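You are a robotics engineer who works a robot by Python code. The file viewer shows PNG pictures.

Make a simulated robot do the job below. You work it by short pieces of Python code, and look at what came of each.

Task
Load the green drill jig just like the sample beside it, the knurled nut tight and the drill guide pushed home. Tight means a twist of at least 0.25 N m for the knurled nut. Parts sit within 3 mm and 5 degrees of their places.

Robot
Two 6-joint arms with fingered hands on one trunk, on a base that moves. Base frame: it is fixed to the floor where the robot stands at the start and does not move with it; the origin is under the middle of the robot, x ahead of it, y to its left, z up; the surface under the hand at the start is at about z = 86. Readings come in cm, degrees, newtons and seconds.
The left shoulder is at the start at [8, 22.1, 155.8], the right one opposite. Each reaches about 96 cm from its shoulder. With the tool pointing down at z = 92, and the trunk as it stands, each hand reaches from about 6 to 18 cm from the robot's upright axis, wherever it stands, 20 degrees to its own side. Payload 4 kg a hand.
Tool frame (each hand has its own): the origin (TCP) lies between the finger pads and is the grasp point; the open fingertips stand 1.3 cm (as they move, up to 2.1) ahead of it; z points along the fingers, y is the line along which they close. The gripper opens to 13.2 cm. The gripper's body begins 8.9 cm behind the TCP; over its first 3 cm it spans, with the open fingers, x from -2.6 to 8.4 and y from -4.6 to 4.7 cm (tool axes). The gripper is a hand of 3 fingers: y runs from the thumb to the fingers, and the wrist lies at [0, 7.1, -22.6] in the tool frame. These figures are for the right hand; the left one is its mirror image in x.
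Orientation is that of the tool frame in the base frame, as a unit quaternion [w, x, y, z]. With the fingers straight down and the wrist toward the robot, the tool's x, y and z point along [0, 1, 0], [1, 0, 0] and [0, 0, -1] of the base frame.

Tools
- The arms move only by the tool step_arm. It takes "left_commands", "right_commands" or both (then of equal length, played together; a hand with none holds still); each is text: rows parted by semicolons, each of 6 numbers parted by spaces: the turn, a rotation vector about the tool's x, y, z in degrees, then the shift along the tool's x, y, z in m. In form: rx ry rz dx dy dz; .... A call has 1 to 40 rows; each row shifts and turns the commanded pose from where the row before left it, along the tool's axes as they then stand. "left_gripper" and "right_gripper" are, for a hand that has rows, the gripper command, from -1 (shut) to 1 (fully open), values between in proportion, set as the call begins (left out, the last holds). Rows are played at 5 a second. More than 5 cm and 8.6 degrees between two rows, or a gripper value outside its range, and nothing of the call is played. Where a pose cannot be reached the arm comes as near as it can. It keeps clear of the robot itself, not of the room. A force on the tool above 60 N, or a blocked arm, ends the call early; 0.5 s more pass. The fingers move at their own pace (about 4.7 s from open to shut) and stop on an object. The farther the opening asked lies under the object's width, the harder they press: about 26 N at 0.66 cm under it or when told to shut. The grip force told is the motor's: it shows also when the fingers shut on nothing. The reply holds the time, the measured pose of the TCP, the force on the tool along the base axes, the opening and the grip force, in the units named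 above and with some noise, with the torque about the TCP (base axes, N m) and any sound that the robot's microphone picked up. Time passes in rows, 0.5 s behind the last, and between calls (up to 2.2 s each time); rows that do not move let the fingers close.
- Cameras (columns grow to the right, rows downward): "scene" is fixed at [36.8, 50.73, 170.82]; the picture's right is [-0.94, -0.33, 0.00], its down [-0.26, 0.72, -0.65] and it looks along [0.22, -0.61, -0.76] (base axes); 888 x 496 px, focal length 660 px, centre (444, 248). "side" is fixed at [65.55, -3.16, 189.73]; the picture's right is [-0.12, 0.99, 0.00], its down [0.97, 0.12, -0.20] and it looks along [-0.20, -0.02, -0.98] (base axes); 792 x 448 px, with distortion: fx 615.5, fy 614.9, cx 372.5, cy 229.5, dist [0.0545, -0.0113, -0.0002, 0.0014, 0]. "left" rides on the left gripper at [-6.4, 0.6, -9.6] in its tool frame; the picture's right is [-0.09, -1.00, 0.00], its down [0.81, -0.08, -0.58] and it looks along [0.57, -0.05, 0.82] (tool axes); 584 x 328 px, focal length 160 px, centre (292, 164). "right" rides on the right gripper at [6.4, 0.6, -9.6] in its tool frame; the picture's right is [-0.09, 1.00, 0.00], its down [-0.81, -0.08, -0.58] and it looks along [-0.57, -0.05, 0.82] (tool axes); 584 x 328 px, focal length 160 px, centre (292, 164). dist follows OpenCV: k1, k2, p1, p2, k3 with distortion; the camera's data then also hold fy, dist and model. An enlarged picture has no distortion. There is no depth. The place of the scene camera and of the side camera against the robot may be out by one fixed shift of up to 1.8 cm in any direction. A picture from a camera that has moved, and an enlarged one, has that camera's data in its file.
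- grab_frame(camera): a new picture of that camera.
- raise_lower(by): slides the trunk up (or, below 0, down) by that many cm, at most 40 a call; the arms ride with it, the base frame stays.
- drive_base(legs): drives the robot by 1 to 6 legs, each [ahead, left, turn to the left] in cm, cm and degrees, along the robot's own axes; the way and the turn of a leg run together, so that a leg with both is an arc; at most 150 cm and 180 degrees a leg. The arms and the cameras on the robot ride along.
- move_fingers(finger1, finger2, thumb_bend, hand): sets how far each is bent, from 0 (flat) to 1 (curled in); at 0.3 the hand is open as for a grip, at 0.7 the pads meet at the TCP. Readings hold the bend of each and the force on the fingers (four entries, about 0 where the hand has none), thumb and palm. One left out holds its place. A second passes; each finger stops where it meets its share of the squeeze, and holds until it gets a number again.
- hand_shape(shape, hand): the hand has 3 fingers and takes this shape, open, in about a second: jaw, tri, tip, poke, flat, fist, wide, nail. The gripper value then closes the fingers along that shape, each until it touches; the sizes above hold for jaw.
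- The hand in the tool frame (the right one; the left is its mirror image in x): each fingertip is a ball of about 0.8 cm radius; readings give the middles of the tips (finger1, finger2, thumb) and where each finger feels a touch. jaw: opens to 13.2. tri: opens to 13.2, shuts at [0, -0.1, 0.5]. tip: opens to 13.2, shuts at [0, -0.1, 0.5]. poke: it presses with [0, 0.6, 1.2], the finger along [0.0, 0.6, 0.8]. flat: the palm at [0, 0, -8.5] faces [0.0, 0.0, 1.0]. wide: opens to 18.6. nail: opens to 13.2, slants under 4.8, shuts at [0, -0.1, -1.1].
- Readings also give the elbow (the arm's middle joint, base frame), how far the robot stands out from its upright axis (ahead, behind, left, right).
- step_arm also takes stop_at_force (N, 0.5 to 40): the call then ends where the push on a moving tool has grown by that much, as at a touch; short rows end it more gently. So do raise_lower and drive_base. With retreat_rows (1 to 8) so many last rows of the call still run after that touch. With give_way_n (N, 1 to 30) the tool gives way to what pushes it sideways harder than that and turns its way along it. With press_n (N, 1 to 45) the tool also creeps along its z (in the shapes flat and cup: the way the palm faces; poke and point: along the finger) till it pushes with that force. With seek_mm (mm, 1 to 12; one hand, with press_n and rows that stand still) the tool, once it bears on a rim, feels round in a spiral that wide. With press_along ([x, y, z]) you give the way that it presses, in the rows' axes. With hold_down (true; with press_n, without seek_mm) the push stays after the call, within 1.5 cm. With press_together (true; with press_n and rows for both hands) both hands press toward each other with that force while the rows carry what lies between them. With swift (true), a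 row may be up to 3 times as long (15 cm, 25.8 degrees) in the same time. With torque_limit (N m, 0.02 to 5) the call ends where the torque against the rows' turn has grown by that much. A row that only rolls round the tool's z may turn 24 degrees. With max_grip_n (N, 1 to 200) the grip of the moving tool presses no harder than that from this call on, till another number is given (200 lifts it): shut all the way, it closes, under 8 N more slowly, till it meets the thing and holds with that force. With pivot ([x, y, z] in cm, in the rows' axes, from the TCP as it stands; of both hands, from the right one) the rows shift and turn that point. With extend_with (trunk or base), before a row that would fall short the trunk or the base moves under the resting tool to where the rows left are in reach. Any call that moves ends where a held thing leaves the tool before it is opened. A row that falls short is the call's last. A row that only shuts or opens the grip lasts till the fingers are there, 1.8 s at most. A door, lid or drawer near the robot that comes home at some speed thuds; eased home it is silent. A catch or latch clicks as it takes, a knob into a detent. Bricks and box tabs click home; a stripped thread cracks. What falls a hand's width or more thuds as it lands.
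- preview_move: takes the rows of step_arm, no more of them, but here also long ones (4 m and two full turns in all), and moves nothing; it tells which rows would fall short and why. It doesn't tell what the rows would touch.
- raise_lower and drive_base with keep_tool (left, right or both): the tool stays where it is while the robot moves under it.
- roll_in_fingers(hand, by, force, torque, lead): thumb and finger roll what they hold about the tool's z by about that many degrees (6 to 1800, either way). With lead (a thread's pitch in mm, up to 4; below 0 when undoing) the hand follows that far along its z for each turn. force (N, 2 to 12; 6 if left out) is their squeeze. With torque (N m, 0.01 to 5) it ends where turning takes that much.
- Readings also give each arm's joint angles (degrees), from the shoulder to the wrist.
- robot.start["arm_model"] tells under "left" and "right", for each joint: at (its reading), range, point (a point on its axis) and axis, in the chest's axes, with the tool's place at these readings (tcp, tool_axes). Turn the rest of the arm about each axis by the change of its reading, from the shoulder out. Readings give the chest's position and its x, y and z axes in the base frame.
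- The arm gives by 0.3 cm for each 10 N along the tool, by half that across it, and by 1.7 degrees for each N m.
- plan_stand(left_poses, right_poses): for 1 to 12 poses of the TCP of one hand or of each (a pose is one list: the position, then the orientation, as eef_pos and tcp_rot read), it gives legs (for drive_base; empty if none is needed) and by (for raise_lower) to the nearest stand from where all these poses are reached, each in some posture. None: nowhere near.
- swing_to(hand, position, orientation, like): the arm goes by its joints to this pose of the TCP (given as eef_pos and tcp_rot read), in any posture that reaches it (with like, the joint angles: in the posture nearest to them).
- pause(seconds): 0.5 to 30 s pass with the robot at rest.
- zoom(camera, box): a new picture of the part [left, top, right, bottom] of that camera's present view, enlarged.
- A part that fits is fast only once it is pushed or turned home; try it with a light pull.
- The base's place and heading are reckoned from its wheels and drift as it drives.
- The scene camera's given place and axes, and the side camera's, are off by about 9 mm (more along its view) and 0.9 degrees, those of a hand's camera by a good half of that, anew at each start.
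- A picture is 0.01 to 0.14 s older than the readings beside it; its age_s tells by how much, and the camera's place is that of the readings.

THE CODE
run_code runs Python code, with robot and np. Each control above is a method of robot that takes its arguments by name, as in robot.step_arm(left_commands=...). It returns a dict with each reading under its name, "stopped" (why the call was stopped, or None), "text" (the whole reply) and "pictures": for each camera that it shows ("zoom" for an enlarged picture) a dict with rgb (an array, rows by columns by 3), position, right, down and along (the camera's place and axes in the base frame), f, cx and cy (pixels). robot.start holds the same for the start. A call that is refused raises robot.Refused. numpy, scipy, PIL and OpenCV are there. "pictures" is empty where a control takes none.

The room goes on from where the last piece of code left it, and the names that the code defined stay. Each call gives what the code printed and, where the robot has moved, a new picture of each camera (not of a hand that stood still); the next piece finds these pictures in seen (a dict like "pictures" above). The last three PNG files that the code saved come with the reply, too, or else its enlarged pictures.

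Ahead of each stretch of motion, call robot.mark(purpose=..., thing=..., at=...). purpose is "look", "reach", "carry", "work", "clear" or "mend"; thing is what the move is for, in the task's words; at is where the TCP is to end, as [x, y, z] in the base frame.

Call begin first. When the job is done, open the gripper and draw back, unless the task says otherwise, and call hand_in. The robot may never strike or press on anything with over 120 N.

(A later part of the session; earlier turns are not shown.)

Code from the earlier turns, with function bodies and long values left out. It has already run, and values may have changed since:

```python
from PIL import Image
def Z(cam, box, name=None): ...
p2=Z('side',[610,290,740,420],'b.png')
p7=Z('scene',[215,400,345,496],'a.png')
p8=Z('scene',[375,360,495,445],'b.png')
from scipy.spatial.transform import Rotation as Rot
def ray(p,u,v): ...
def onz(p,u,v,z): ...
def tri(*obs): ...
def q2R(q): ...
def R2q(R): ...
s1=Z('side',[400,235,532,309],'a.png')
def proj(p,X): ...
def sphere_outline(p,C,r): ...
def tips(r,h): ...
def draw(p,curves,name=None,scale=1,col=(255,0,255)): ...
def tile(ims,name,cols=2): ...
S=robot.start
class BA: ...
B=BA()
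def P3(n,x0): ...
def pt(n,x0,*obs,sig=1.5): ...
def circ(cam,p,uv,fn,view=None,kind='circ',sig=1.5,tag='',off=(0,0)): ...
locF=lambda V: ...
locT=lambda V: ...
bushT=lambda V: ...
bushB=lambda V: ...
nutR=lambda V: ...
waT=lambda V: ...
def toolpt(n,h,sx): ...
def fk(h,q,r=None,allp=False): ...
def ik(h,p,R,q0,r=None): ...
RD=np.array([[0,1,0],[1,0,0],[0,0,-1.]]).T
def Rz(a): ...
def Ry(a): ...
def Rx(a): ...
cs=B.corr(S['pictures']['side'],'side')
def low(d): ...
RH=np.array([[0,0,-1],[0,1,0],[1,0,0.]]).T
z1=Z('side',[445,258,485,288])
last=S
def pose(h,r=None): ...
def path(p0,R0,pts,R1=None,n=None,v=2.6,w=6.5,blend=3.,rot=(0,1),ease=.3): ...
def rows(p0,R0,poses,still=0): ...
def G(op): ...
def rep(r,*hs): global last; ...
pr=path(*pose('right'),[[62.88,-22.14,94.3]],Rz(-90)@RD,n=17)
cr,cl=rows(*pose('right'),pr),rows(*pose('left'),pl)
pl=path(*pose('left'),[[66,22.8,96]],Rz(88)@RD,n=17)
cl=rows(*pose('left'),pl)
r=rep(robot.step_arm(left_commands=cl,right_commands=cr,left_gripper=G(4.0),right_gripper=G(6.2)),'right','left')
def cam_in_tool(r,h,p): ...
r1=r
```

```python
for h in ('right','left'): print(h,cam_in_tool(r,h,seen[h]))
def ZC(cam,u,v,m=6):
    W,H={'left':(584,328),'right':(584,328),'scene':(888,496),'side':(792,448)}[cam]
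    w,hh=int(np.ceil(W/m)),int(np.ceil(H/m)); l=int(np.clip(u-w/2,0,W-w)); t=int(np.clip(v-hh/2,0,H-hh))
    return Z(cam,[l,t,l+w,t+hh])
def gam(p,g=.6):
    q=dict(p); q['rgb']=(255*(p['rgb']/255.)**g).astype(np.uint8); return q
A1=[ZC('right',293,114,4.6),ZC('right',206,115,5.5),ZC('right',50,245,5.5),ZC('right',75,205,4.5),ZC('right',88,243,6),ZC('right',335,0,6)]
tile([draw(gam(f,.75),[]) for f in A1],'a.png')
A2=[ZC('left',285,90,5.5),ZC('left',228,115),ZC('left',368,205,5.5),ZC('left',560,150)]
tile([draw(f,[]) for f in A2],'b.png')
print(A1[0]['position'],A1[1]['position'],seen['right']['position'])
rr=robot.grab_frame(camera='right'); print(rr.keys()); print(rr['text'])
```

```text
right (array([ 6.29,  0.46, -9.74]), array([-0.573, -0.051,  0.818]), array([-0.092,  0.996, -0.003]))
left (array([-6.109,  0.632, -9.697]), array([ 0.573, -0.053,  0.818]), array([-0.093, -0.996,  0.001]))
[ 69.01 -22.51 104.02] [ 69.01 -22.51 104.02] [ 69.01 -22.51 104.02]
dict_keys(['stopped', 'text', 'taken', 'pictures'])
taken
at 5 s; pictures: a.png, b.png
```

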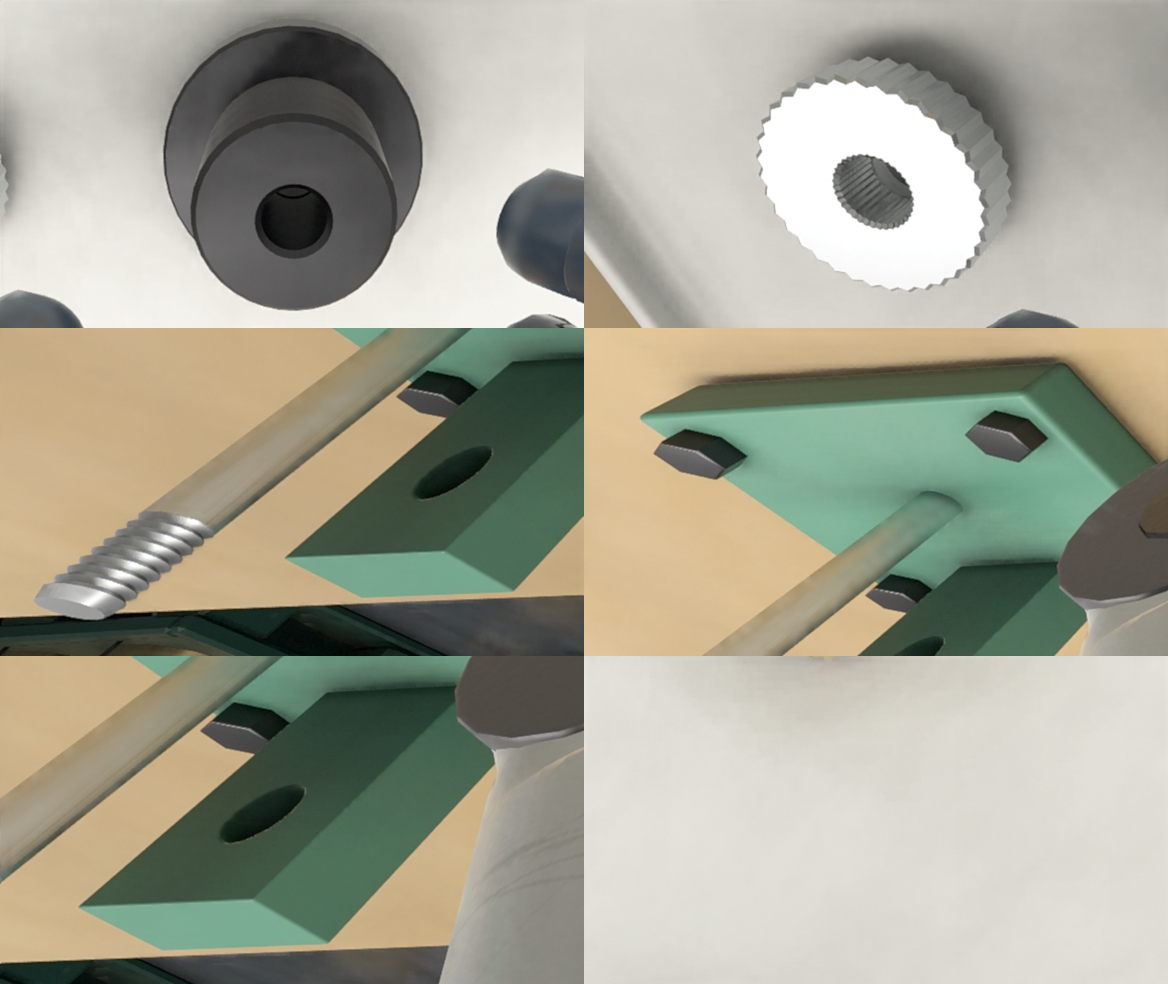

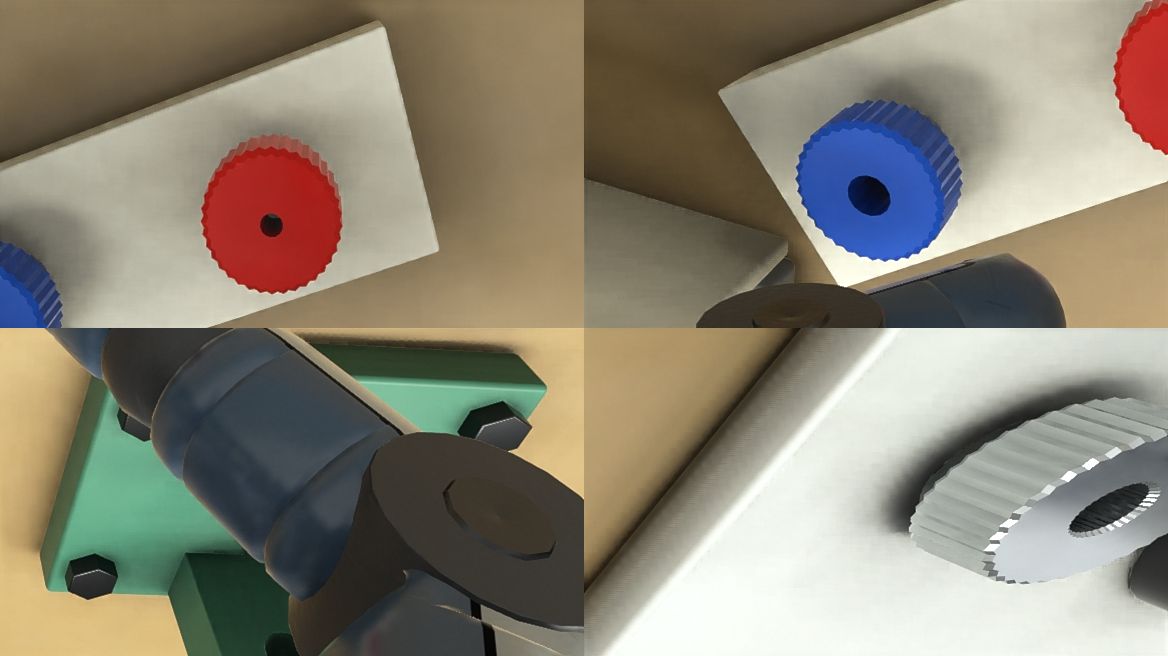

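```python
def mount(h):
    s=1 if h=='right' else -1
    al=np.array([-.573*s,-.053,.818]);al/=np.linalg.norm(al); ri=np.array([-.0925,.9957*s,0]); ri-=al*(ri@al); ri/=np.linalg.norm(ri)
    return np.array([6.4*s,.6,-9.6]),np.stack([ri,np.cross(al,ri),al],1)
def fixp(p,h,r):
    if 'tcp' in p: return p
    o,R=pose(h,r); t,M=mount(h)
    Rc=np.stack([p['right'],p['down'],p['along']],1)@M.T
    R=Rot.from_matrix([R,Rc]).mean(weights=[1,1.5]).as_matrix(); C=R@M
    p.update(position=o+R@t,right=C[:,0],down=C[:,1],along=C[:,2],tcp=o,Rt=R); return p
for o in B.obs:
    if o[1] in('left','right'): fixp(o[2],o[1],S)
for p in A1: fixp(p,'right',r1)
for p in A2: fixp(p,'left',r1)
for n,v in dict(j_x=52.2,j_y=9.55,j_a=-1.6,j_z=87.7,j_top=95.5,j_pi=3.3,j_po=5.45,j_pw=2.1,j_pz=93.25,j_hz=91.1,j_hr=.8,j_r=.6,j_bx1=3.05,j_bx2=-4.35,j_by=5,j_bz=88.4,j_th=94).items(): B.var(n,v,5)
def J(V,x,y,z):
    a=np.radians(V['j_a']); return np.array([V['j_x']+x*np.cos(a)-y*np.sin(a),V['j_y']+x*np.sin(a)+y*np.cos(a),z])
def JX(V): a=np.radians(V['j_a']); return np.array([np.cos(a),np.sin(a),0])
JP=dict(top=lambda V:J(V,0,0,V['j_top']),
 b1=lambda V:J(V,V['j_bx2'],V['j_by'],V['j_bz']),b2=lambda V:J(V,V['j_bx1'],V['j_by'],V['j_bz']),b3=lambda V:J(V,V['j_bx1'],-V['j_by'],V['j_bz']),b4=lambda V:J(V,V['j_bx2'],-V['j_by'],V['j_bz']),
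 til=lambda V:J(V,-V['j_pi'],V['j_pw'],V['j_pz']),tir=lambda V:J(V,-V['j_pi'],-V['j_pw'],V['j_pz']),tol=lambda V:J(V,-V['j_po'],V['j_pw'],V['j_pz']),tor=lambda V:J(V,-V['j_po'],-V['j_pw'],V['j_pz']),
 bil=lambda V:J(V,-V['j_pi'],V['j_pw'],V['j_z']),bir=lambda V:J(V,-V['j_pi'],-V['j_pw'],V['j_z']),bol=lambda V:J(V,-V['j_po'],V['j_pw'],V['j_z']),bor=lambda V:J(V,-V['j_po'],-V['j_pw'],V['j_z']))
def jp(cam,p,view,off=(0,0),sig=1.5,**k):
    for n,uv in k.items(): B.add('pt',cam,p,np.array(uv)-off,JP[n],sig,view=view,tag=n)
for n in ('b1','b2'): B.add('eq',None,None,[0,0],(lambda V,n=n:JP[n](V)-[V[n+'_x'],V[n+'_y'],V[n+'_z']]),.005)
jp('side',s1,None,top=(405,221),b3=(172,340),b4=(202,72.5),tor=(333,17),tol=(492,36),til=(484,116),tir=(324,96),bir=(299,127),bil=(449,147))
jp('side',z1,None,top=(431.5,203.5),sig=2)
jp('scene',p8,None,bil=(540,252),bol=(627,283),til=(543,138),tol=(635,168),sig=2)
jp('right',A1[2],'vR1',off=(0,328),top=(73,607),til=(285,557),tir=(445,551),tor=(513,591),tol=(362,597),sig=2)
jp('right',A1[3],'vR1',off=(584,328),b2=(691,462),b3=(1000,443),bil=(960,566),sig=2)
jp('right',A1[4],'vR1',off=(0,656),til=(78,906),tir=(254,899),tor=(328,943),tol=(163,950),bil=(327,693),b1=(236,740),sig=2)
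jp('left',A2[2],'vL1',off=(0,328),b1=(91,584),b3=(501,435),bil=(187,553),sig=2)
hole_in=lambda V:(J(V,-V['j_pi'],0,V['j_hz']),JX(V),V['j_hr'])
circ('right',A1[4],[(220,836),(305,792),(265,833),(257,797),(292,785),(232,843)],hole_in,'vR1','circn',off=(0,656),tag='hole')
stud=lambda V:[V['j_x'],V['j_y'],V['j_r']]
circ('right',A1[2],[(146,510),(217,530),(388,328),(465,328)],stud,'vR1','cyl',off=(0,328),tag='stud')
pt('loc',(63,-22,90),('right',A1[0],294,221,'vR1'),sig=1)
circ('right',A1[0],[(163,155),(423,152),(293,26)],locF,'vR1',tag='locF')
circ('right',A1[0],[(191,212),(398,210),(294,113),(295,310)],locT,'vR1',tag='locT')
pt('nut',(63,-13,88),('right',A1[1],873.5-584,193,'vR1'),('left',A2[3],1114-584,509.5-328,'vL1'))
circ('right',A1[1],[(756,155),(908,291),(835,75),(987,218)],nutR,'vR1',off=(584,0),sig=2.5,tag='nutR')
pt('red',(68,23,90),('left',A2[0],271.5,225,'vL1'),sig=1); pt('blue',(66,29,90),('left',A2[1],869-584,196,'vL1'),sig=1)
pt('rk1',(68,20,88),('left',A2[0],438,250,'vL1'),sig=2.5);pt('rk2',(71,21,88),('left',A2[0],384,27,'vL1'),sig=2.5)
B.var('red_R',1.3,1); circ('left',A2[0],[(201,221),(343,219),(272,294)],lambda V:[V['red_x'],V['red_y'],V['red_z']-.08,V['red_R']],'vL1')
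B.solve(it=40); B.show('scene','side','left','right','vR','vL','j_','nut','loc','bush','wa','tray','red','blue','snut','pin')
```

```text
cost 93.2
scene_t0=0.42±0.24  scene_r0=-0.19±0.11  scene_t1=0.85±0.19  scene_r1=0.02±0.13  scene_t2=0.18±0.12  scene_r2=-0.11±0.10
side_t0=0.06±0.25  side_r0=-0.30±0.17  side_t1=-0.12±0.29  side_r1=-0.15±0.14  side_t2=0.52±0.13  side_r2=1.08±0.05
left_t0=0.16±0.04  left_r0=-0.44±0.16  left_t1=-0.18±0.06  left_r1=0.48±0.12  left_t2=0.28±0.08  left_r2=0.63±0.09
right_t0=0.10±0.04  right_r0=-0.42±0.15  right_t1=0.49±0.06  right_r1=-0.35±0.11  right_t2=0.73±0.08  right_r2=0.38±0.09
vR0_t0=0.01±0.03  vR0_r0=-0.01±0.07  vR0_t1=-0.00±0.03  vR0_r1=-0.00±0.07  vR0_t2=0.03±0.03  vR0_r2=0.00±0.07  vR1_t0=0.01±0.03  vR1_r0=-0.01±0.08  vR1_t1=0.01±0.03  vR1_r1=0.02±0.07  vR1_t2=-0.02±0.04  vR1_r2=0.04±0.07
vL0_t0=-0.01±0.03  vL0_r0=0.04±0.07  vL0_t1=-0.02±0.03  vL0_r1=-0.03±0.07  vL0_t2=0.02±0.03  vL0_r2=0.03±0.07  vL1_t0=-0.03±0.03  vL1_r0=-0.05±0.07  vL1_t1=0.02±0.03  vL1_r1=-0.03±0.07  vL1_t2=-0.03±0.04  vL1_r2=-0.02±0.07
j_x=52.35±0.03  j_y=9.49±0.02  j_a=-1.57±0.13  j_z=87.84±0.10  j_top=95.84±0.09  j_pi=3.36±0.02  j_po=5.49±0.02  j_pw=2.08±0.01  j_pz=93.37±0.09  j_hz=91.30±0.10  j_hr=0.73±0.02  j_r=0.55±0.02  j_bx1=2.96±0.03  j_bx2=-4.45±0.03  j_by=5.01±0.02  j_bz=88.36±0.09  j_th=94.00±4.99
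nut_x=63.62±0.03  nut_y=-13.69±0.03  nut_z=88.45±0.09  nut_R=1.99±0.02  nut_r=0.69±0.02
loc_x=62.94±0.03  loc_y=-22.23±0.03  loc_z=90.54±0.09  loc_r=1.96±0.01  loc_R=2.88±0.01  loc_fz=87.52±0.10
bush_x=73.37±0.04  bush_y=-16.98±0.04  bush_z=91.56±0.10  bush_R=2.50±0.01  bush_r=1.90±4.99
wa_x=73.89±0.05  wa_y=-25.81±0.06  wa_z=87.42±0.12  wa_R=2.81±0.02
tray_z=86.60±0.10
red_x=68.49±0.03  red_y=23.61±0.03  red_z=90.06±0.10  red_R=1.19±0.02
blue_x=66.50±0.03  blue_y=28.84±0.03  blue_z=90.06±0.10
snut_x=61.16±0.05  snut_y=39.31±0.07  snut_z=96.61±0.11
pinD_x=2.01±0.04  pinD_y=7.06±0.06  pinD_z=-1.81±0.12  pinP_x=2.13±0.04  pinP_y=5.81±0.06  pinP_z=-5.11±0.10  pinT_x=1.04±0.06  pinT_y=-5.78±0.06  pinT_z=-5.00±0.10
at 5 s; pictures: none, as the robot has not moved
```

```python
robot.mark(purpose='reach',thing='black locator',at=[62.94,-22.15,89.95])
r=rep(robot.raise_lower(by=-17,keep_tool='both'),'right','left')
```

```text
t 7.9 stopped None chest [0.49, 0.01, 139.07] base [-0.24, 0.12, -0.1]
  right [ 62.75 -22.16  94.43] yaw -90.00 z [ 0.  0. -1.] F [0.0, 0.2, -0.4] M [0.01, 0.0, -0.01] open 6.18 grip 0.1 [0.1, 0.1, 0.0, 0.1, 0.0, 0.1] 
    tips [[1.19, 3.85, 0.49], [-1.23, 3.94, 0.51], [0.09, -3.98, 0.42]] q [7.4, 29.2, 0.0, 82.4, 43.0, -110.9, 98.7]
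  left [65.89 22.86 96.13] yaw 87.82 z [ 0.004 -0.    -1.   ] F [0.4, 0.5, 0.5] M [0.01, 0.02, 0.03] open 3.98 grip 0.1 [0.0, 0.0, 0.0, 0.0, 0.0, 0.0] 
    tips [[-1.11, 2.88, 0.62], [1.2, 2.76, 0.52], [0.02, -2.89, 0.45]] q [7.7, 35.2, 0.0, 75.2, 43.0, -111.3, 95.9]
at 8 s; pictures: scene, side
```

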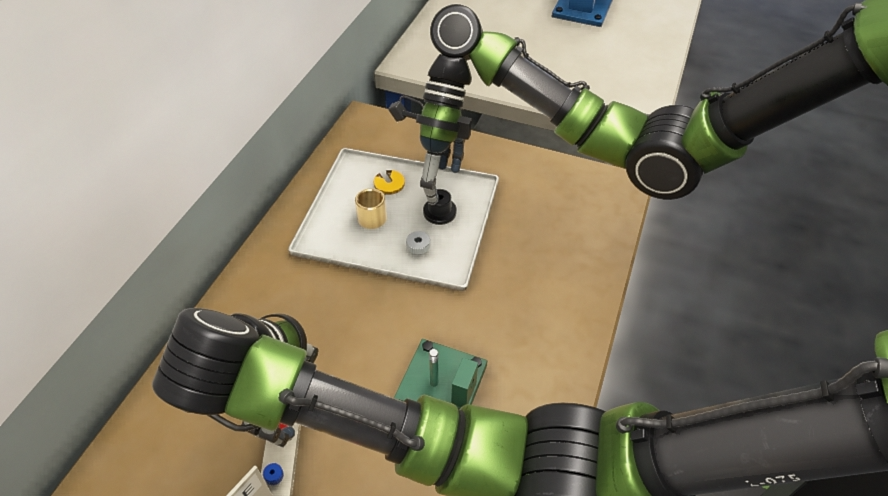

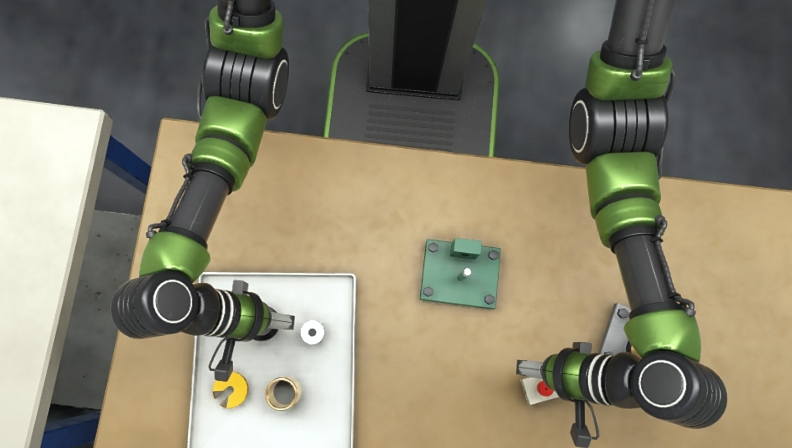

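```python
def go(h,pts,R1=None,still=0,grip=None,show=True,kw={},**k):
    p0,R0=pose(h); ps=path(p0,R0,pts,R1,**k); a={h+'_commands':rows(p0,R0,ps,still)}
    if grip is not None: a[h+'_gripper']=grip
    return rep(robot.step_arm(**a,**kw),h)
def hold(h,n,grip=None,**kw):
    a={h+'_commands':'; '.join(['0 0 0 0 0 0']*n)}
    if grip is not None: a[h+'_gripper']=grip
    return rep(robot.step_arm(**a,**kw),h)
sj=ZC('scene',445,372); Image.fromarray(sj['rgb']).save('a.png')
R90=Rz(-90)@RD
r=go('right',[[62.94,-22.15,89.95]],R90,v=1.5)
r2=r; k1=fixp(ZC('right',292,150,3.2),'right',r)
r=hold('right',2,grip=-1,max_grip_n=20)
r3=r; k2=fixp(ZC('right',292,150,3.2),'right',r)
tile([draw(gam(k1,.7),[]),draw(gam(k2,.7),[])],'b.png')
```

```text
t 9.4 stopped None chest [0.49, 0.01, 139.07] base [-0.24, 0.12, -0.1]
   right joints allow a turn about the tool's z of [80.0, -10.0]
  right [ 62.86 -22.25  89.82] yaw -90.00 z [-0.002 -0.    -1.   ] F [0.1, -0.1, 0.6] M [-0.01, -0.03, -0.04] open 6.18 grip 0.0 [0.1, 0.0, 0.1, 0.0, 0.0, 0.0] 
    tips [[1.19, 3.85, 0.49], [-1.23, 3.94, 0.51], [0.09, -3.98, 0.42]] q [7.5, 28.0, 0.0, 76.6, 41.4, -105.8, 93.8]
t 11.4 stopped None chest [0.5, 0.01, 139.07] base [-0.24, 0.12, -0.1]
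   left_mean force [-0.06, 0.08, -0.06]
   right_mean force [0.01, -0.37, -0.01]
   right_touch [[0.99, 1.82, 0.49], [-0.99, 1.67, 0.46], [0.07, -1.76, 0.27]]
   right joints allow a turn about the tool's z of [80.0, -10.0]
  right [ 62.81 -22.12  89.9 ] yaw -89.89 z [ 0.  0. -1.] F [0.2, -0.5, 0.5] M [-0.03, -0.01, -0.02] open 3.37 grip 13.9 [6.5, 5.8, 0.1, 0.1, 12.2, 0.0] 
    tips [[1.22, 2.39, 0.41], [-1.22, 2.27, 0.49], [0.03, -2.54, 0.29]] q [7.4, 27.9, 0.0, 76.7, 41.3, -105.8, 93.8]
at 11 s; pictures: scene, right, side, a.png, b.png
```

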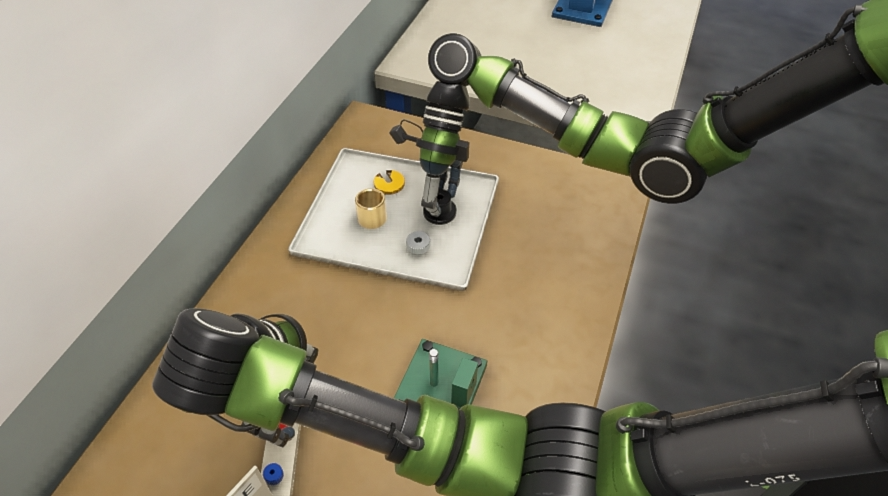

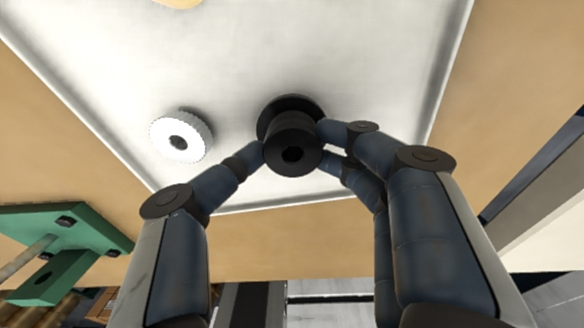

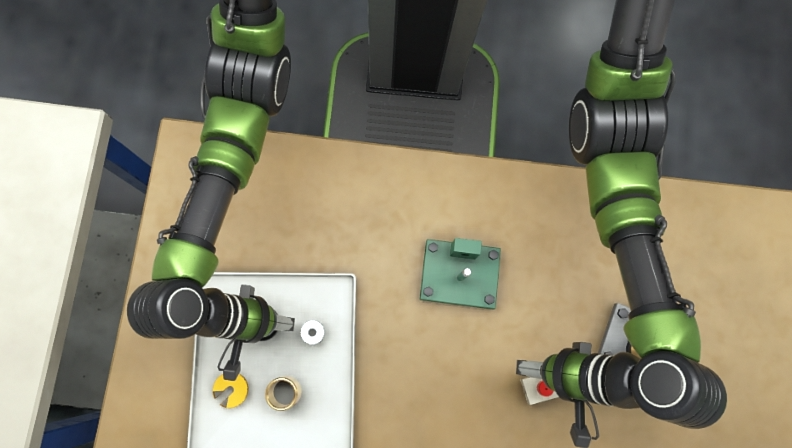

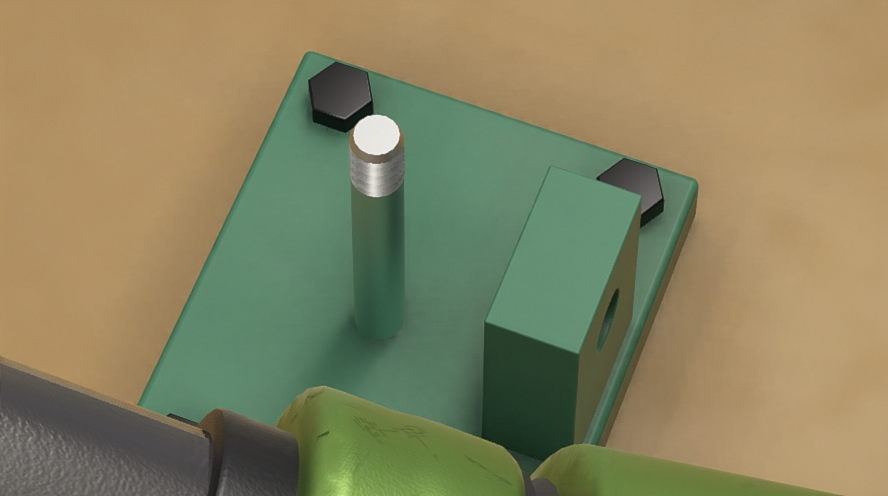

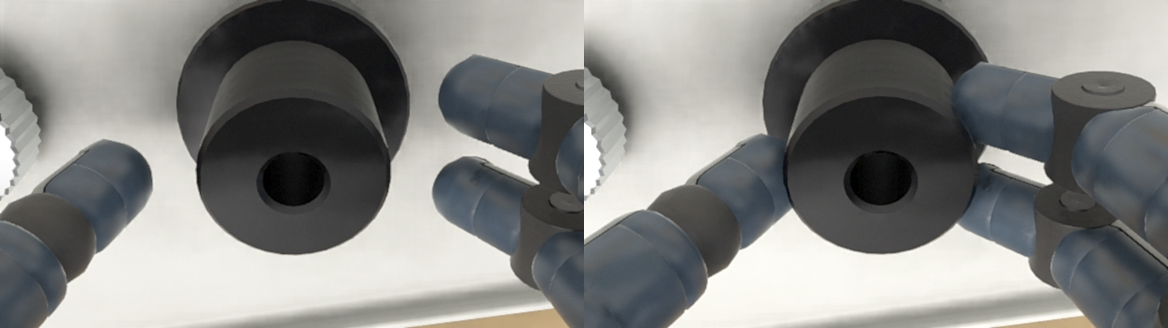

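```python
jp('scene',sj,None,top=(377,134.5),b3=(340.5,91),tir=(551,166),tor=(642,195),tol=(579,354),til=(484,321))
hole_out=lambda V:(J(V,-V['j_po'],0,V['j_hz']),JX(V),V['j_hR']); B.var('j_hR',.8,.5)
circ('scene',sj,[(617,288),(600,351),(603.5,317),(614.5,322)],hole_out,None,'circn',tag='holeout')
pt('loc',(63,-22,90),('right',k1,294,183.5,'vR2'),sig=1.5)
circ('right',k1,[(176.5,103),(410,101)],locF,'vR2',tag='locF',sig=1)
circ('right',k1,[(196.5,176),(391,175),(295,254.5)],locT,'vR2',tag='locT',sig=1)
for n in list(B.prior):
    if n[0]=='v' and '_t' in n: B.prior[n]=(0,.05)
B.solve(it=40); B.show('right','j_','loc','tray')
p0,R0=pose('right'); tgt=[B.v['j_x']-.07,B.v['j_y']+.07,100.0]
ps=path(p0,R0,[p0+[0,0,3.5],[55.5,-3,100.3],tgt],R90,v=2.6,blend=6)
print(robot.preview_move(right_commands=rows(p0,R0,ps))['text'],len(ps))
q=last['right_joint angles']; print([round(ik('right',p,R,q,last)[0][5]) for p,R in ps]); print(np.array([p for p,R in ps]))
```

```text
cost 100.1
right_t0=0.08±0.04  right_r0=-0.41±0.15  right_t1=0.50±0.06  right_r1=-0.32±0.11  right_t2=0.73±0.08  right_r2=0.39±0.09
j_x=52.33±0.03  j_y=9.49±0.03  j_a=-1.58±0.11  j_z=87.80±0.10  j_top=95.82±0.09  j_pi=3.35±0.02  j_po=5.51±0.02  j_pw=2.08±0.01  j_pz=93.33±0.09  j_hz=91.26±0.09  j_hr=0.73±0.02  j_r=0.55±0.02  j_bx1=2.97±0.02  j_bx2=-4.44±0.03  j_by=5.01±0.02  j_bz=88.32±0.09  j_th=94.00±4.99  j_hR=0.76±0.05
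loc_x=62.94±0.03  loc_y=-22.25±0.03  loc_z=90.51±0.09  loc_r=1.96±0.01  loc_R=2.88±0.01  loc_fz=87.49±0.10
tray_z=86.58±0.10
every row is in reach
right fingertips at the last pose, as now bent (base frame): [[53.6, 7.2, 99.4], [51.2, 7.3, 99.4], [52.4, 12.1, 99.6]] 21
[-106, -106, -107, -108, -109, -110, -110, -110, -109, -109, -109, -108, -107, -106, -104, -103, -101, -100, -100, -99, -99]
[[ 62.806 -22.109  90.098]
 [ 62.78  -22.042  90.689]
 [ 62.668 -21.748  91.627]
 [ 62.385 -21.008  92.763]
 [ 61.891 -19.715  93.887]
 [ 61.196 -17.898  94.877]
 [ 60.354 -15.696  95.718]
 [ 59.507 -13.48   96.518]
 [ 58.659 -11.264  97.318]
 [ 57.812  -9.047  98.118]
 [ 56.973  -6.815  98.879]
 [ 56.17   -4.52   99.475]
 [ 55.412  -2.17   99.889]
 [ 54.703   0.22  100.118]
 [ 54.047   2.635 100.163]
 [ 53.5     4.751 100.115]
 [ 53.053   6.482 100.074]
 [ 52.705   7.829 100.041]
 [ 52.457   8.791 100.018]
 [ 52.308   9.368 100.005]
 [ 52.259   9.56  100.   ]]
at 11 s; pictures: scene, side
```

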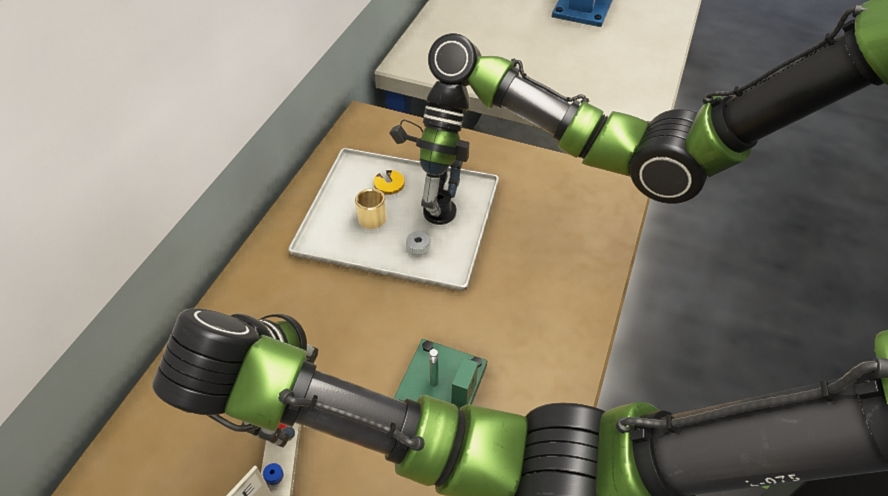

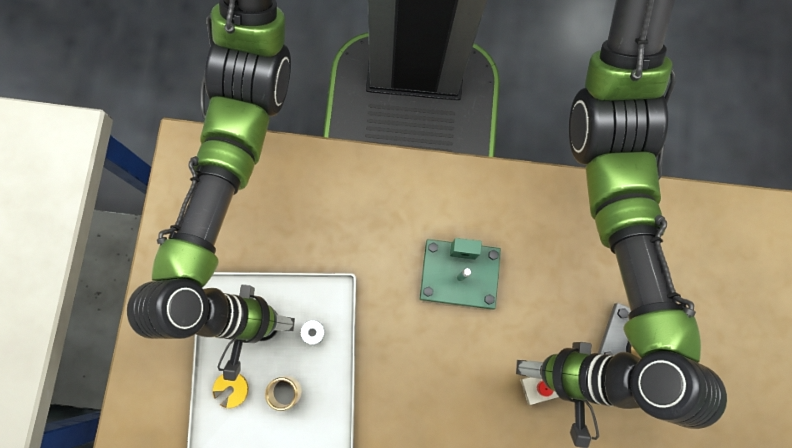

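```python
robot.mark(purpose='carry',thing='black locator',at=[52.26,9.56,91.1])
r=go('right',[p0+[0,0,3.5],[55.5,-3,100.6],[52.26,9.56,100.1]],R90,v=2.6,blend=6)
r4=r
m1=fixp(ZC('right',292,135,3.2),'right',r); m2=ZC('scene',436,345); m3=fixp(ZC('right',292,135,2.2),'right',r)
Image.fromarray(gam(m2,.8)['rgb']).save('a.png'); tile([draw(gam(m1,.7),[],scale=2),draw(gam(m3,.7),[],scale=2)],'b.png',1)
```

```text
t 16.8 stopped None chest [0.47, 0.15, 139.21] base [-0.24, 0.12, -0.1]
   right_touch [[1.04, 1.88, 0.53], [-1.01, 1.74, 0.44], [0.13, -1.82, 0.3]]
   right joints allow a turn about the tool's z of [40.0, -30.0]
  right [52.53  9.56 99.91] yaw -90.00 z [-0.002 -0.    -1.   ] F [1.1, -0.5, -4.4] M [-0.02, 0.02, -0.01] open 3.3 grip 19.8 [9.2, 8.7, 0.1, 0.0, 17.3, 0.0] 
    tips [[1.22, 2.39, 0.41], [-1.25, 2.19, 0.47], [-0.04, -2.51, 0.3]] q [-29.1, 25.9, 0.0, 97.7, 34.6, -99.4, 132.3]
at 17 s; pictures: scene, right, side, a.png, b.png
```

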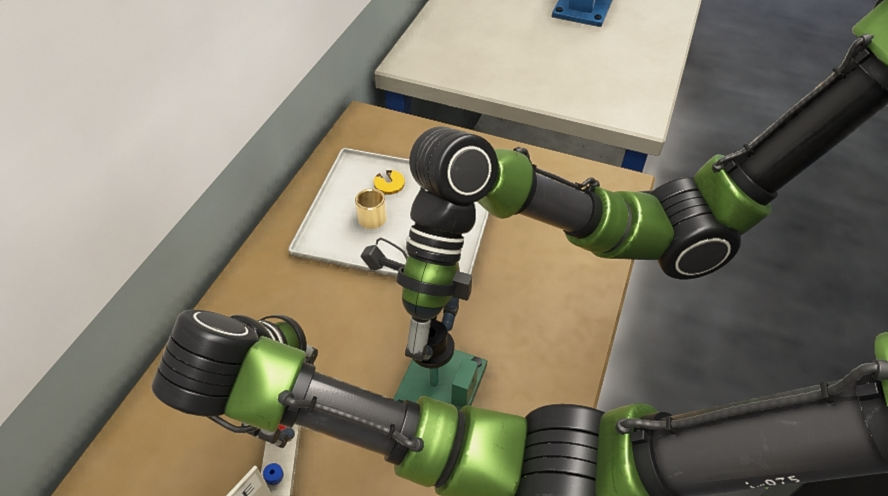

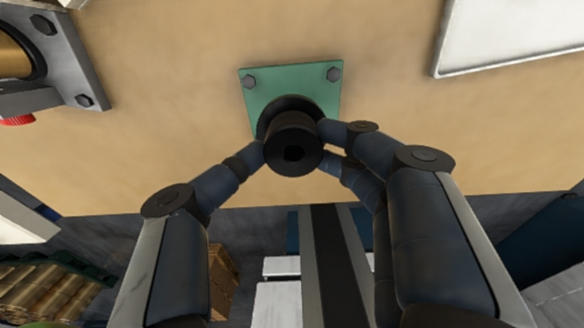

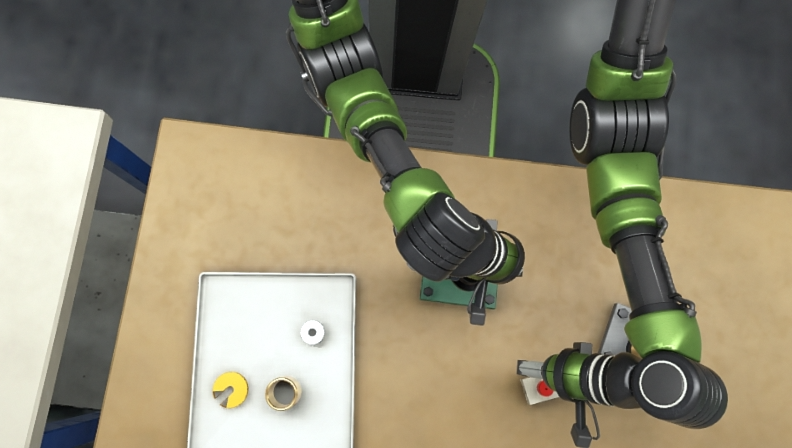

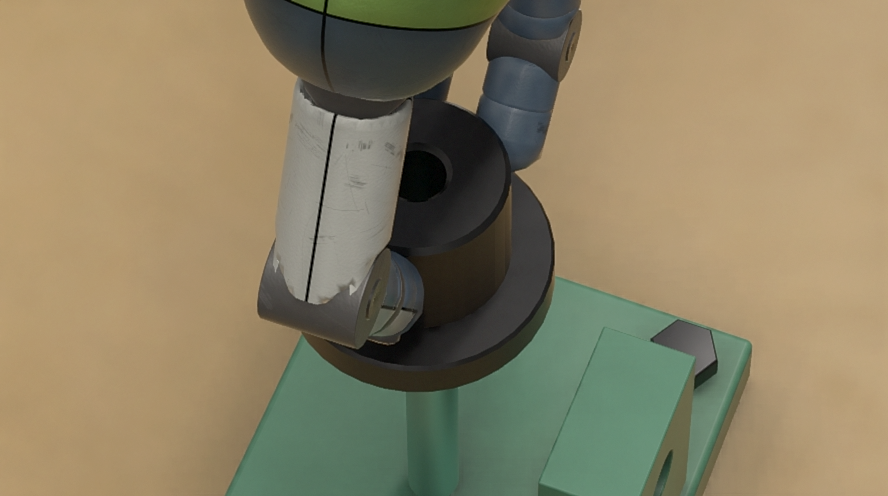

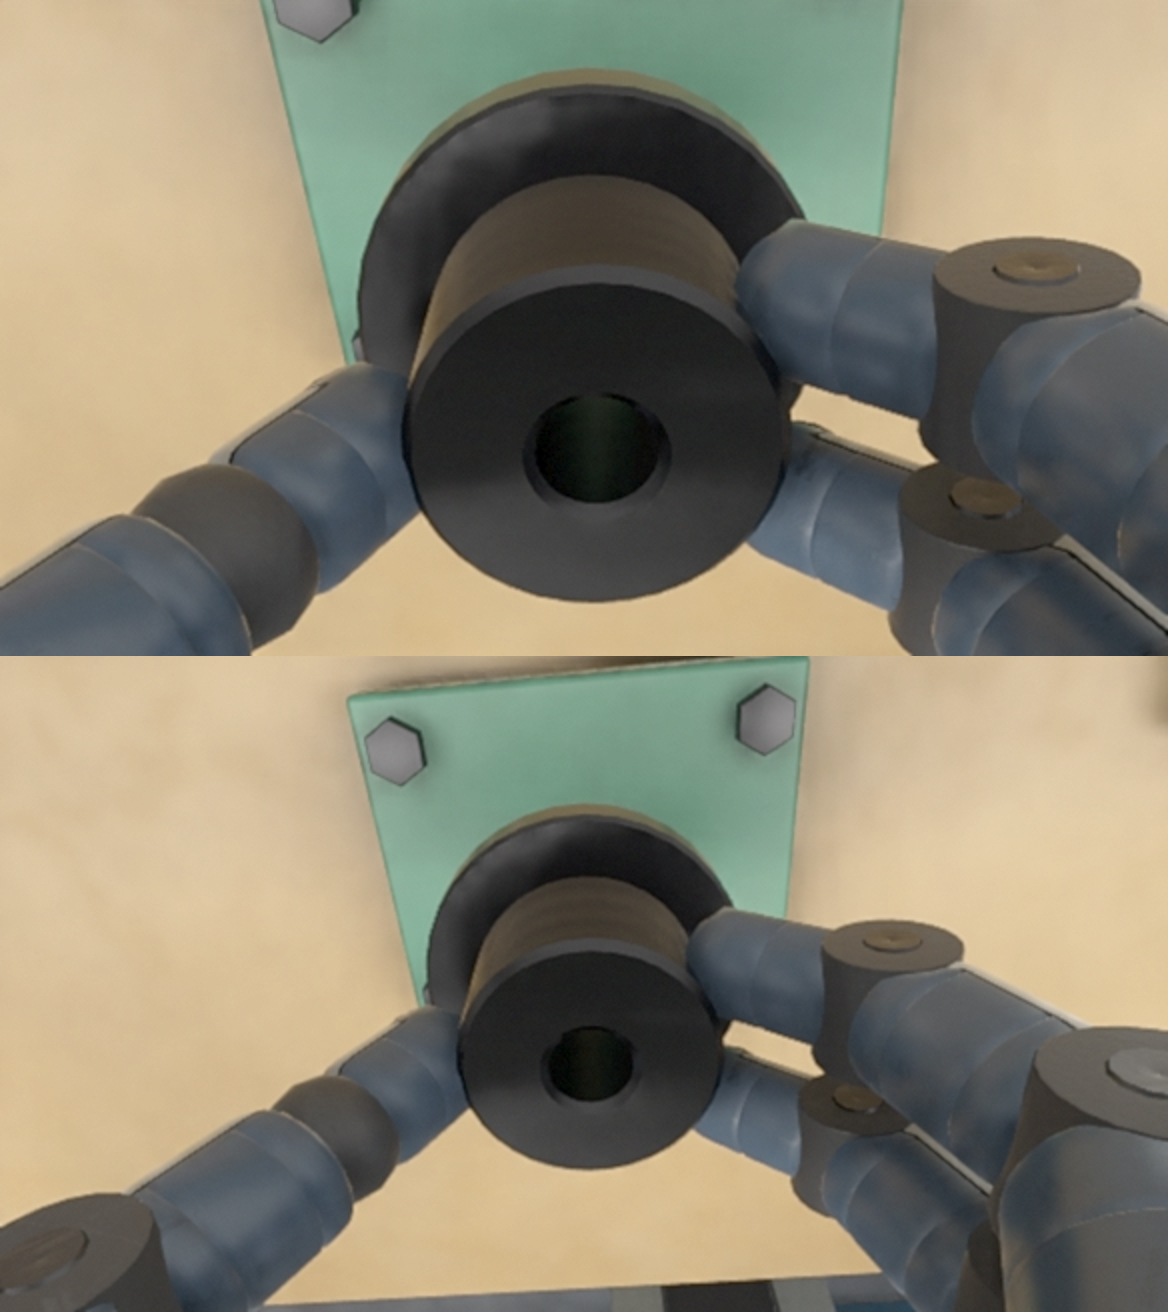

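```python
V=B.v
jp('right',m3,'vR4',sig=1,b2=(393/2,(752-656)/2),b3=(766.5/2,(720.5-656)/2))
def held(n,x0):
    P3(n,x0); B.var(n+'_a',0,3); B.var(n+'_b',0,3)
    def ax(V): 
        a=np.array([np.tan(np.radians(V[n+'_a'])),np.tan(np.radians(V[n+'_b'])),1]); return a/np.linalg.norm(a)
    def C(dz,r): 
        return lambda V:(np.array([V[n+'_x'],V[n+'_y'],V[n+'_z']])+ax(V)*(dz(V) if callable(dz) else dz),ax(V),V[r] if isinstance(r,str) else r)
    return C
C=held('hl',(52.6,9.5,100.5))
pt('hl',(52.6,9.5,100.5),('right',m1,597/2,454/2,'vR4'),sig=2)
circ('right',m1,np.array([(403,442),(790,440),(598,602),(597,265)])/2,C(-.1,'loc_r'),'vR4','circn',sig=1,tag='hlT')
fz=lambda V:V['loc_fz']-V['loc_z']; bz=lambda V:V['tray_z']+.05-V['loc_z']
circ('right',m1,np.array([(358,300),(590,85),(805,215)])/2,C(fz,'loc_R'),'vR4','circn',sig=1,tag='hlF')
circ('right',m1,np.array([(590,68)])/2,C(bz,'loc_R'),'vR4','circn',sig=1,tag='hlB')
circ('scene',m2,[(511,178),(430,254)],C(-.1,'loc_r'),None,'circn',tag='hlT')
circ('scene',m2,[(555,258),(428,371)],C(fz,'loc_R'),None,'circn',tag='hlF')
circ('scene',m2,[(428,391)],C(bz,'loc_R'),None,'circn',tag='hlB')
B.solve(); B.show('right','vR4','j_','hl','loc')
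print('bottom',C(bz,0)(B.v)[0])
```

```text
cost 106.2
  big circ right locF [ 0.59  0.87 -0.82  0.25 -3.99  1.53]
right_t0=0.08±0.04  right_r0=-0.48±0.14  right_t1=0.49±0.06  right_r1=-0.32±0.10  right_t2=0.74±0.08  right_r2=0.41±0.08
vR4_t0=-0.00±0.03  vR4_r0=-0.06±0.07  vR4_t1=0.02±0.03  vR4_r1=-0.01±0.07  vR4_t2=0.02±0.04  vR4_r2=0.00±0.08
j_x=52.34±0.03  j_y=9.49±0.02  j_a=-1.60±0.11  j_z=87.80±0.10  j_top=95.81±0.09  j_pi=3.35±0.02  j_po=5.51±0.02  j_pw=2.08±0.01  j_pz=93.33±0.09  j_hz=91.25±0.09  j_hr=0.73±0.02  j_r=0.55±0.02  j_bx1=2.98±0.02  j_bx2=-4.44±0.03  j_by=5.00±0.01  j_bz=88.31±0.09  j_th=94.00±4.99  j_hR=0.76±0.05
hl_x=52.60±0.03  hl_y=9.42±0.03  hl_z=100.51±0.09  hl_a=0.95±0.39  hl_b=-1.01±0.41
loc_x=62.94±0.03  loc_y=-22.26±0.03  loc_z=90.50±0.09  loc_r=1.96±0.01  loc_R=2.89±0.01  loc_fz=87.46±0.10
bottom [52.536  9.492 96.62 ]
at 17 s; pictures: none, as the robot has not moved
```

```python
def align(h,c,ax,c1,ax1,frac=1.):
    p0,R0=pose(h); w=np.cross(ax,ax1); dR=Rot.from_rotvec(w/max(np.linalg.norm(w),1e-9)*np.arctan2(np.linalg.norm(w),np.dot(ax,ax1))*frac).as_matrix()
    return np.array(c1)+dR@(p0-c), dR@R0
def feed(h,p1,R1,steps,d=(0,0,-1),n0=3,grip=None,still=0,**kw):
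    p0,R0=pose(h); ps=path(p0,R0,[p1],R1,n=n0,ease=0) if n0 else []
    ps+=[(p1+np.array(d)*s,R1) for s in np.cumsum(steps)]
    a={h+'_commands':rows(p0,R0,ps,still)}
    if grip is not None: a[h+'_gripper']=grip
    return rep(robot.step_arm(**a,**kw),h)
V=B.v; c,ax,_=C(bz,0)(V)
pa,Ra=align('right',c,ax,[V['j_x'],V['j_y'],c[2]-.25],[0,0,1],.7); print(pa)
r=feed('right',pa,Ra,[.17]*7+[.3]+[.5]*12+[.35,.25]+[.14]*7,stop_at_force=7)
r5=r; m2=ZC('scene',440,378); Image.fromarray(gam(m2,.8)['rgb']).save('a.png')
```

```text
[52.298  9.594 99.659]
t 24.0 stopped stopped in row 32 (right hand): the force on the tool changed by as much as was asked; the commanded pose now lies on the row's line, as far along as the tool got chest [0.42, 0.12, 139.2] base [-0.24, 0.12, -0.1]
   right_touch [[0.88, 1.96, 0.44], [-1.01, 1.62, 0.52], [0.08, -1.86, 0.4]]
   right joints allow a turn about the tool's z of [40.0, -50.0]
   stopped in row 32 (right hand) the force on the tool changed by as much as was asked; the commanded pose now lies on the row's line, as far along as the tool got
  right [52.2   9.53 91.06] yaw -89.89 z [ 0.014 -0.014 -1.   ] F [-1.9, -0.3, -1.6] M [0.06, 0.03, 0.01] open 3.2 grip 20.4 [9.8, 9.1, 0.0, 0.1, 17.2, 0.0] 
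    tips [[1.22, 2.39, 0.41], [-1.25, 2.19, 0.47], [0.05, -2.32, 0.39]] q [-29.6, 20.7, 0.0, 90.0, 33.0, -88.4, 125.0]
at 24 s; pictures: scene, right, side, a.png
```

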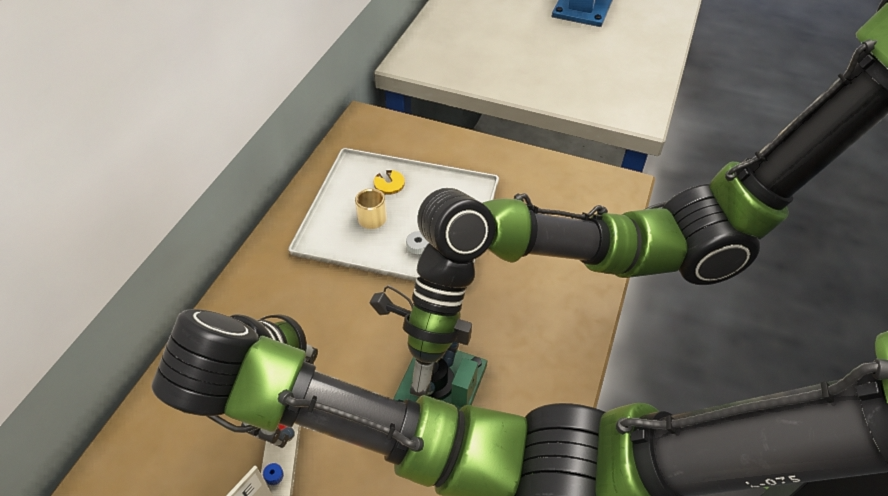

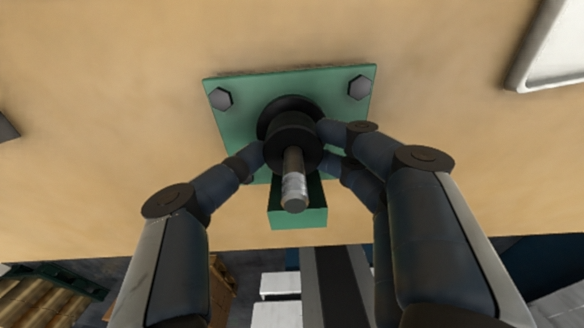

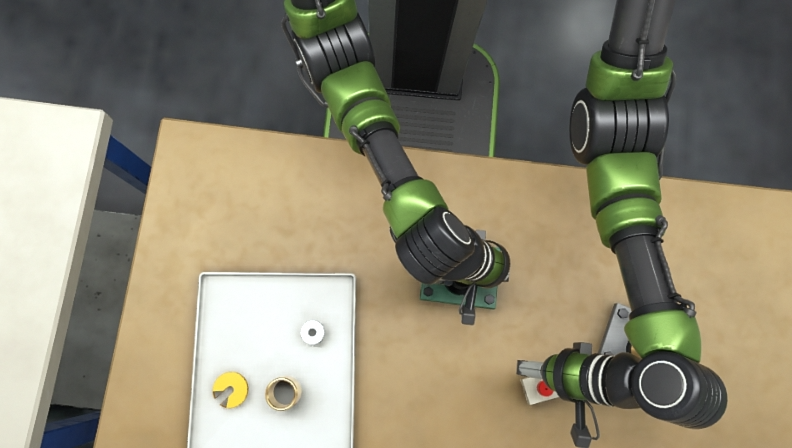

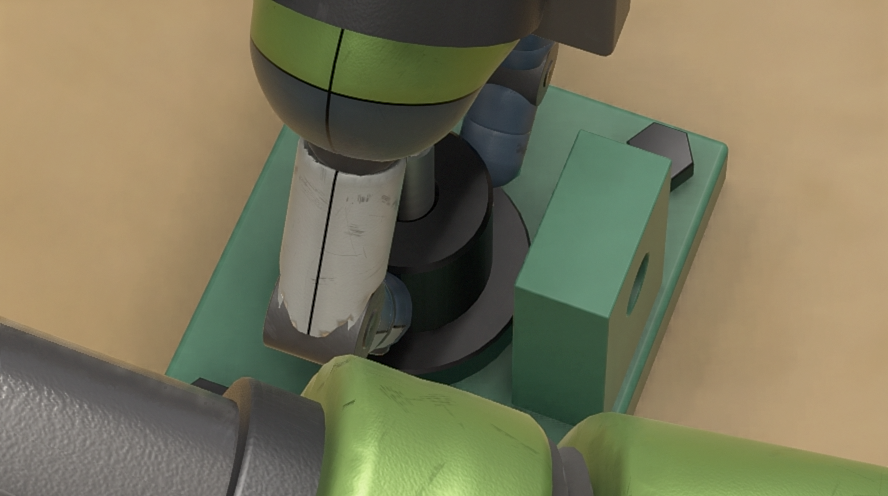

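```python
n1=fixp(ZC('right',296,200,5),'right',r5); n2=fixp(ZC('right',290,105,3.3),'right',r5)
tile([draw(gam(n1,.8),[],scale=2),draw(gam(n2,.8),[],scale=2)],'a.png',1)
w1=ZC('side',250,392); Image.fromarray(w1['rgb']).save('b.png')
```

```text
at 24 s; pictures: a.png, b.png
```

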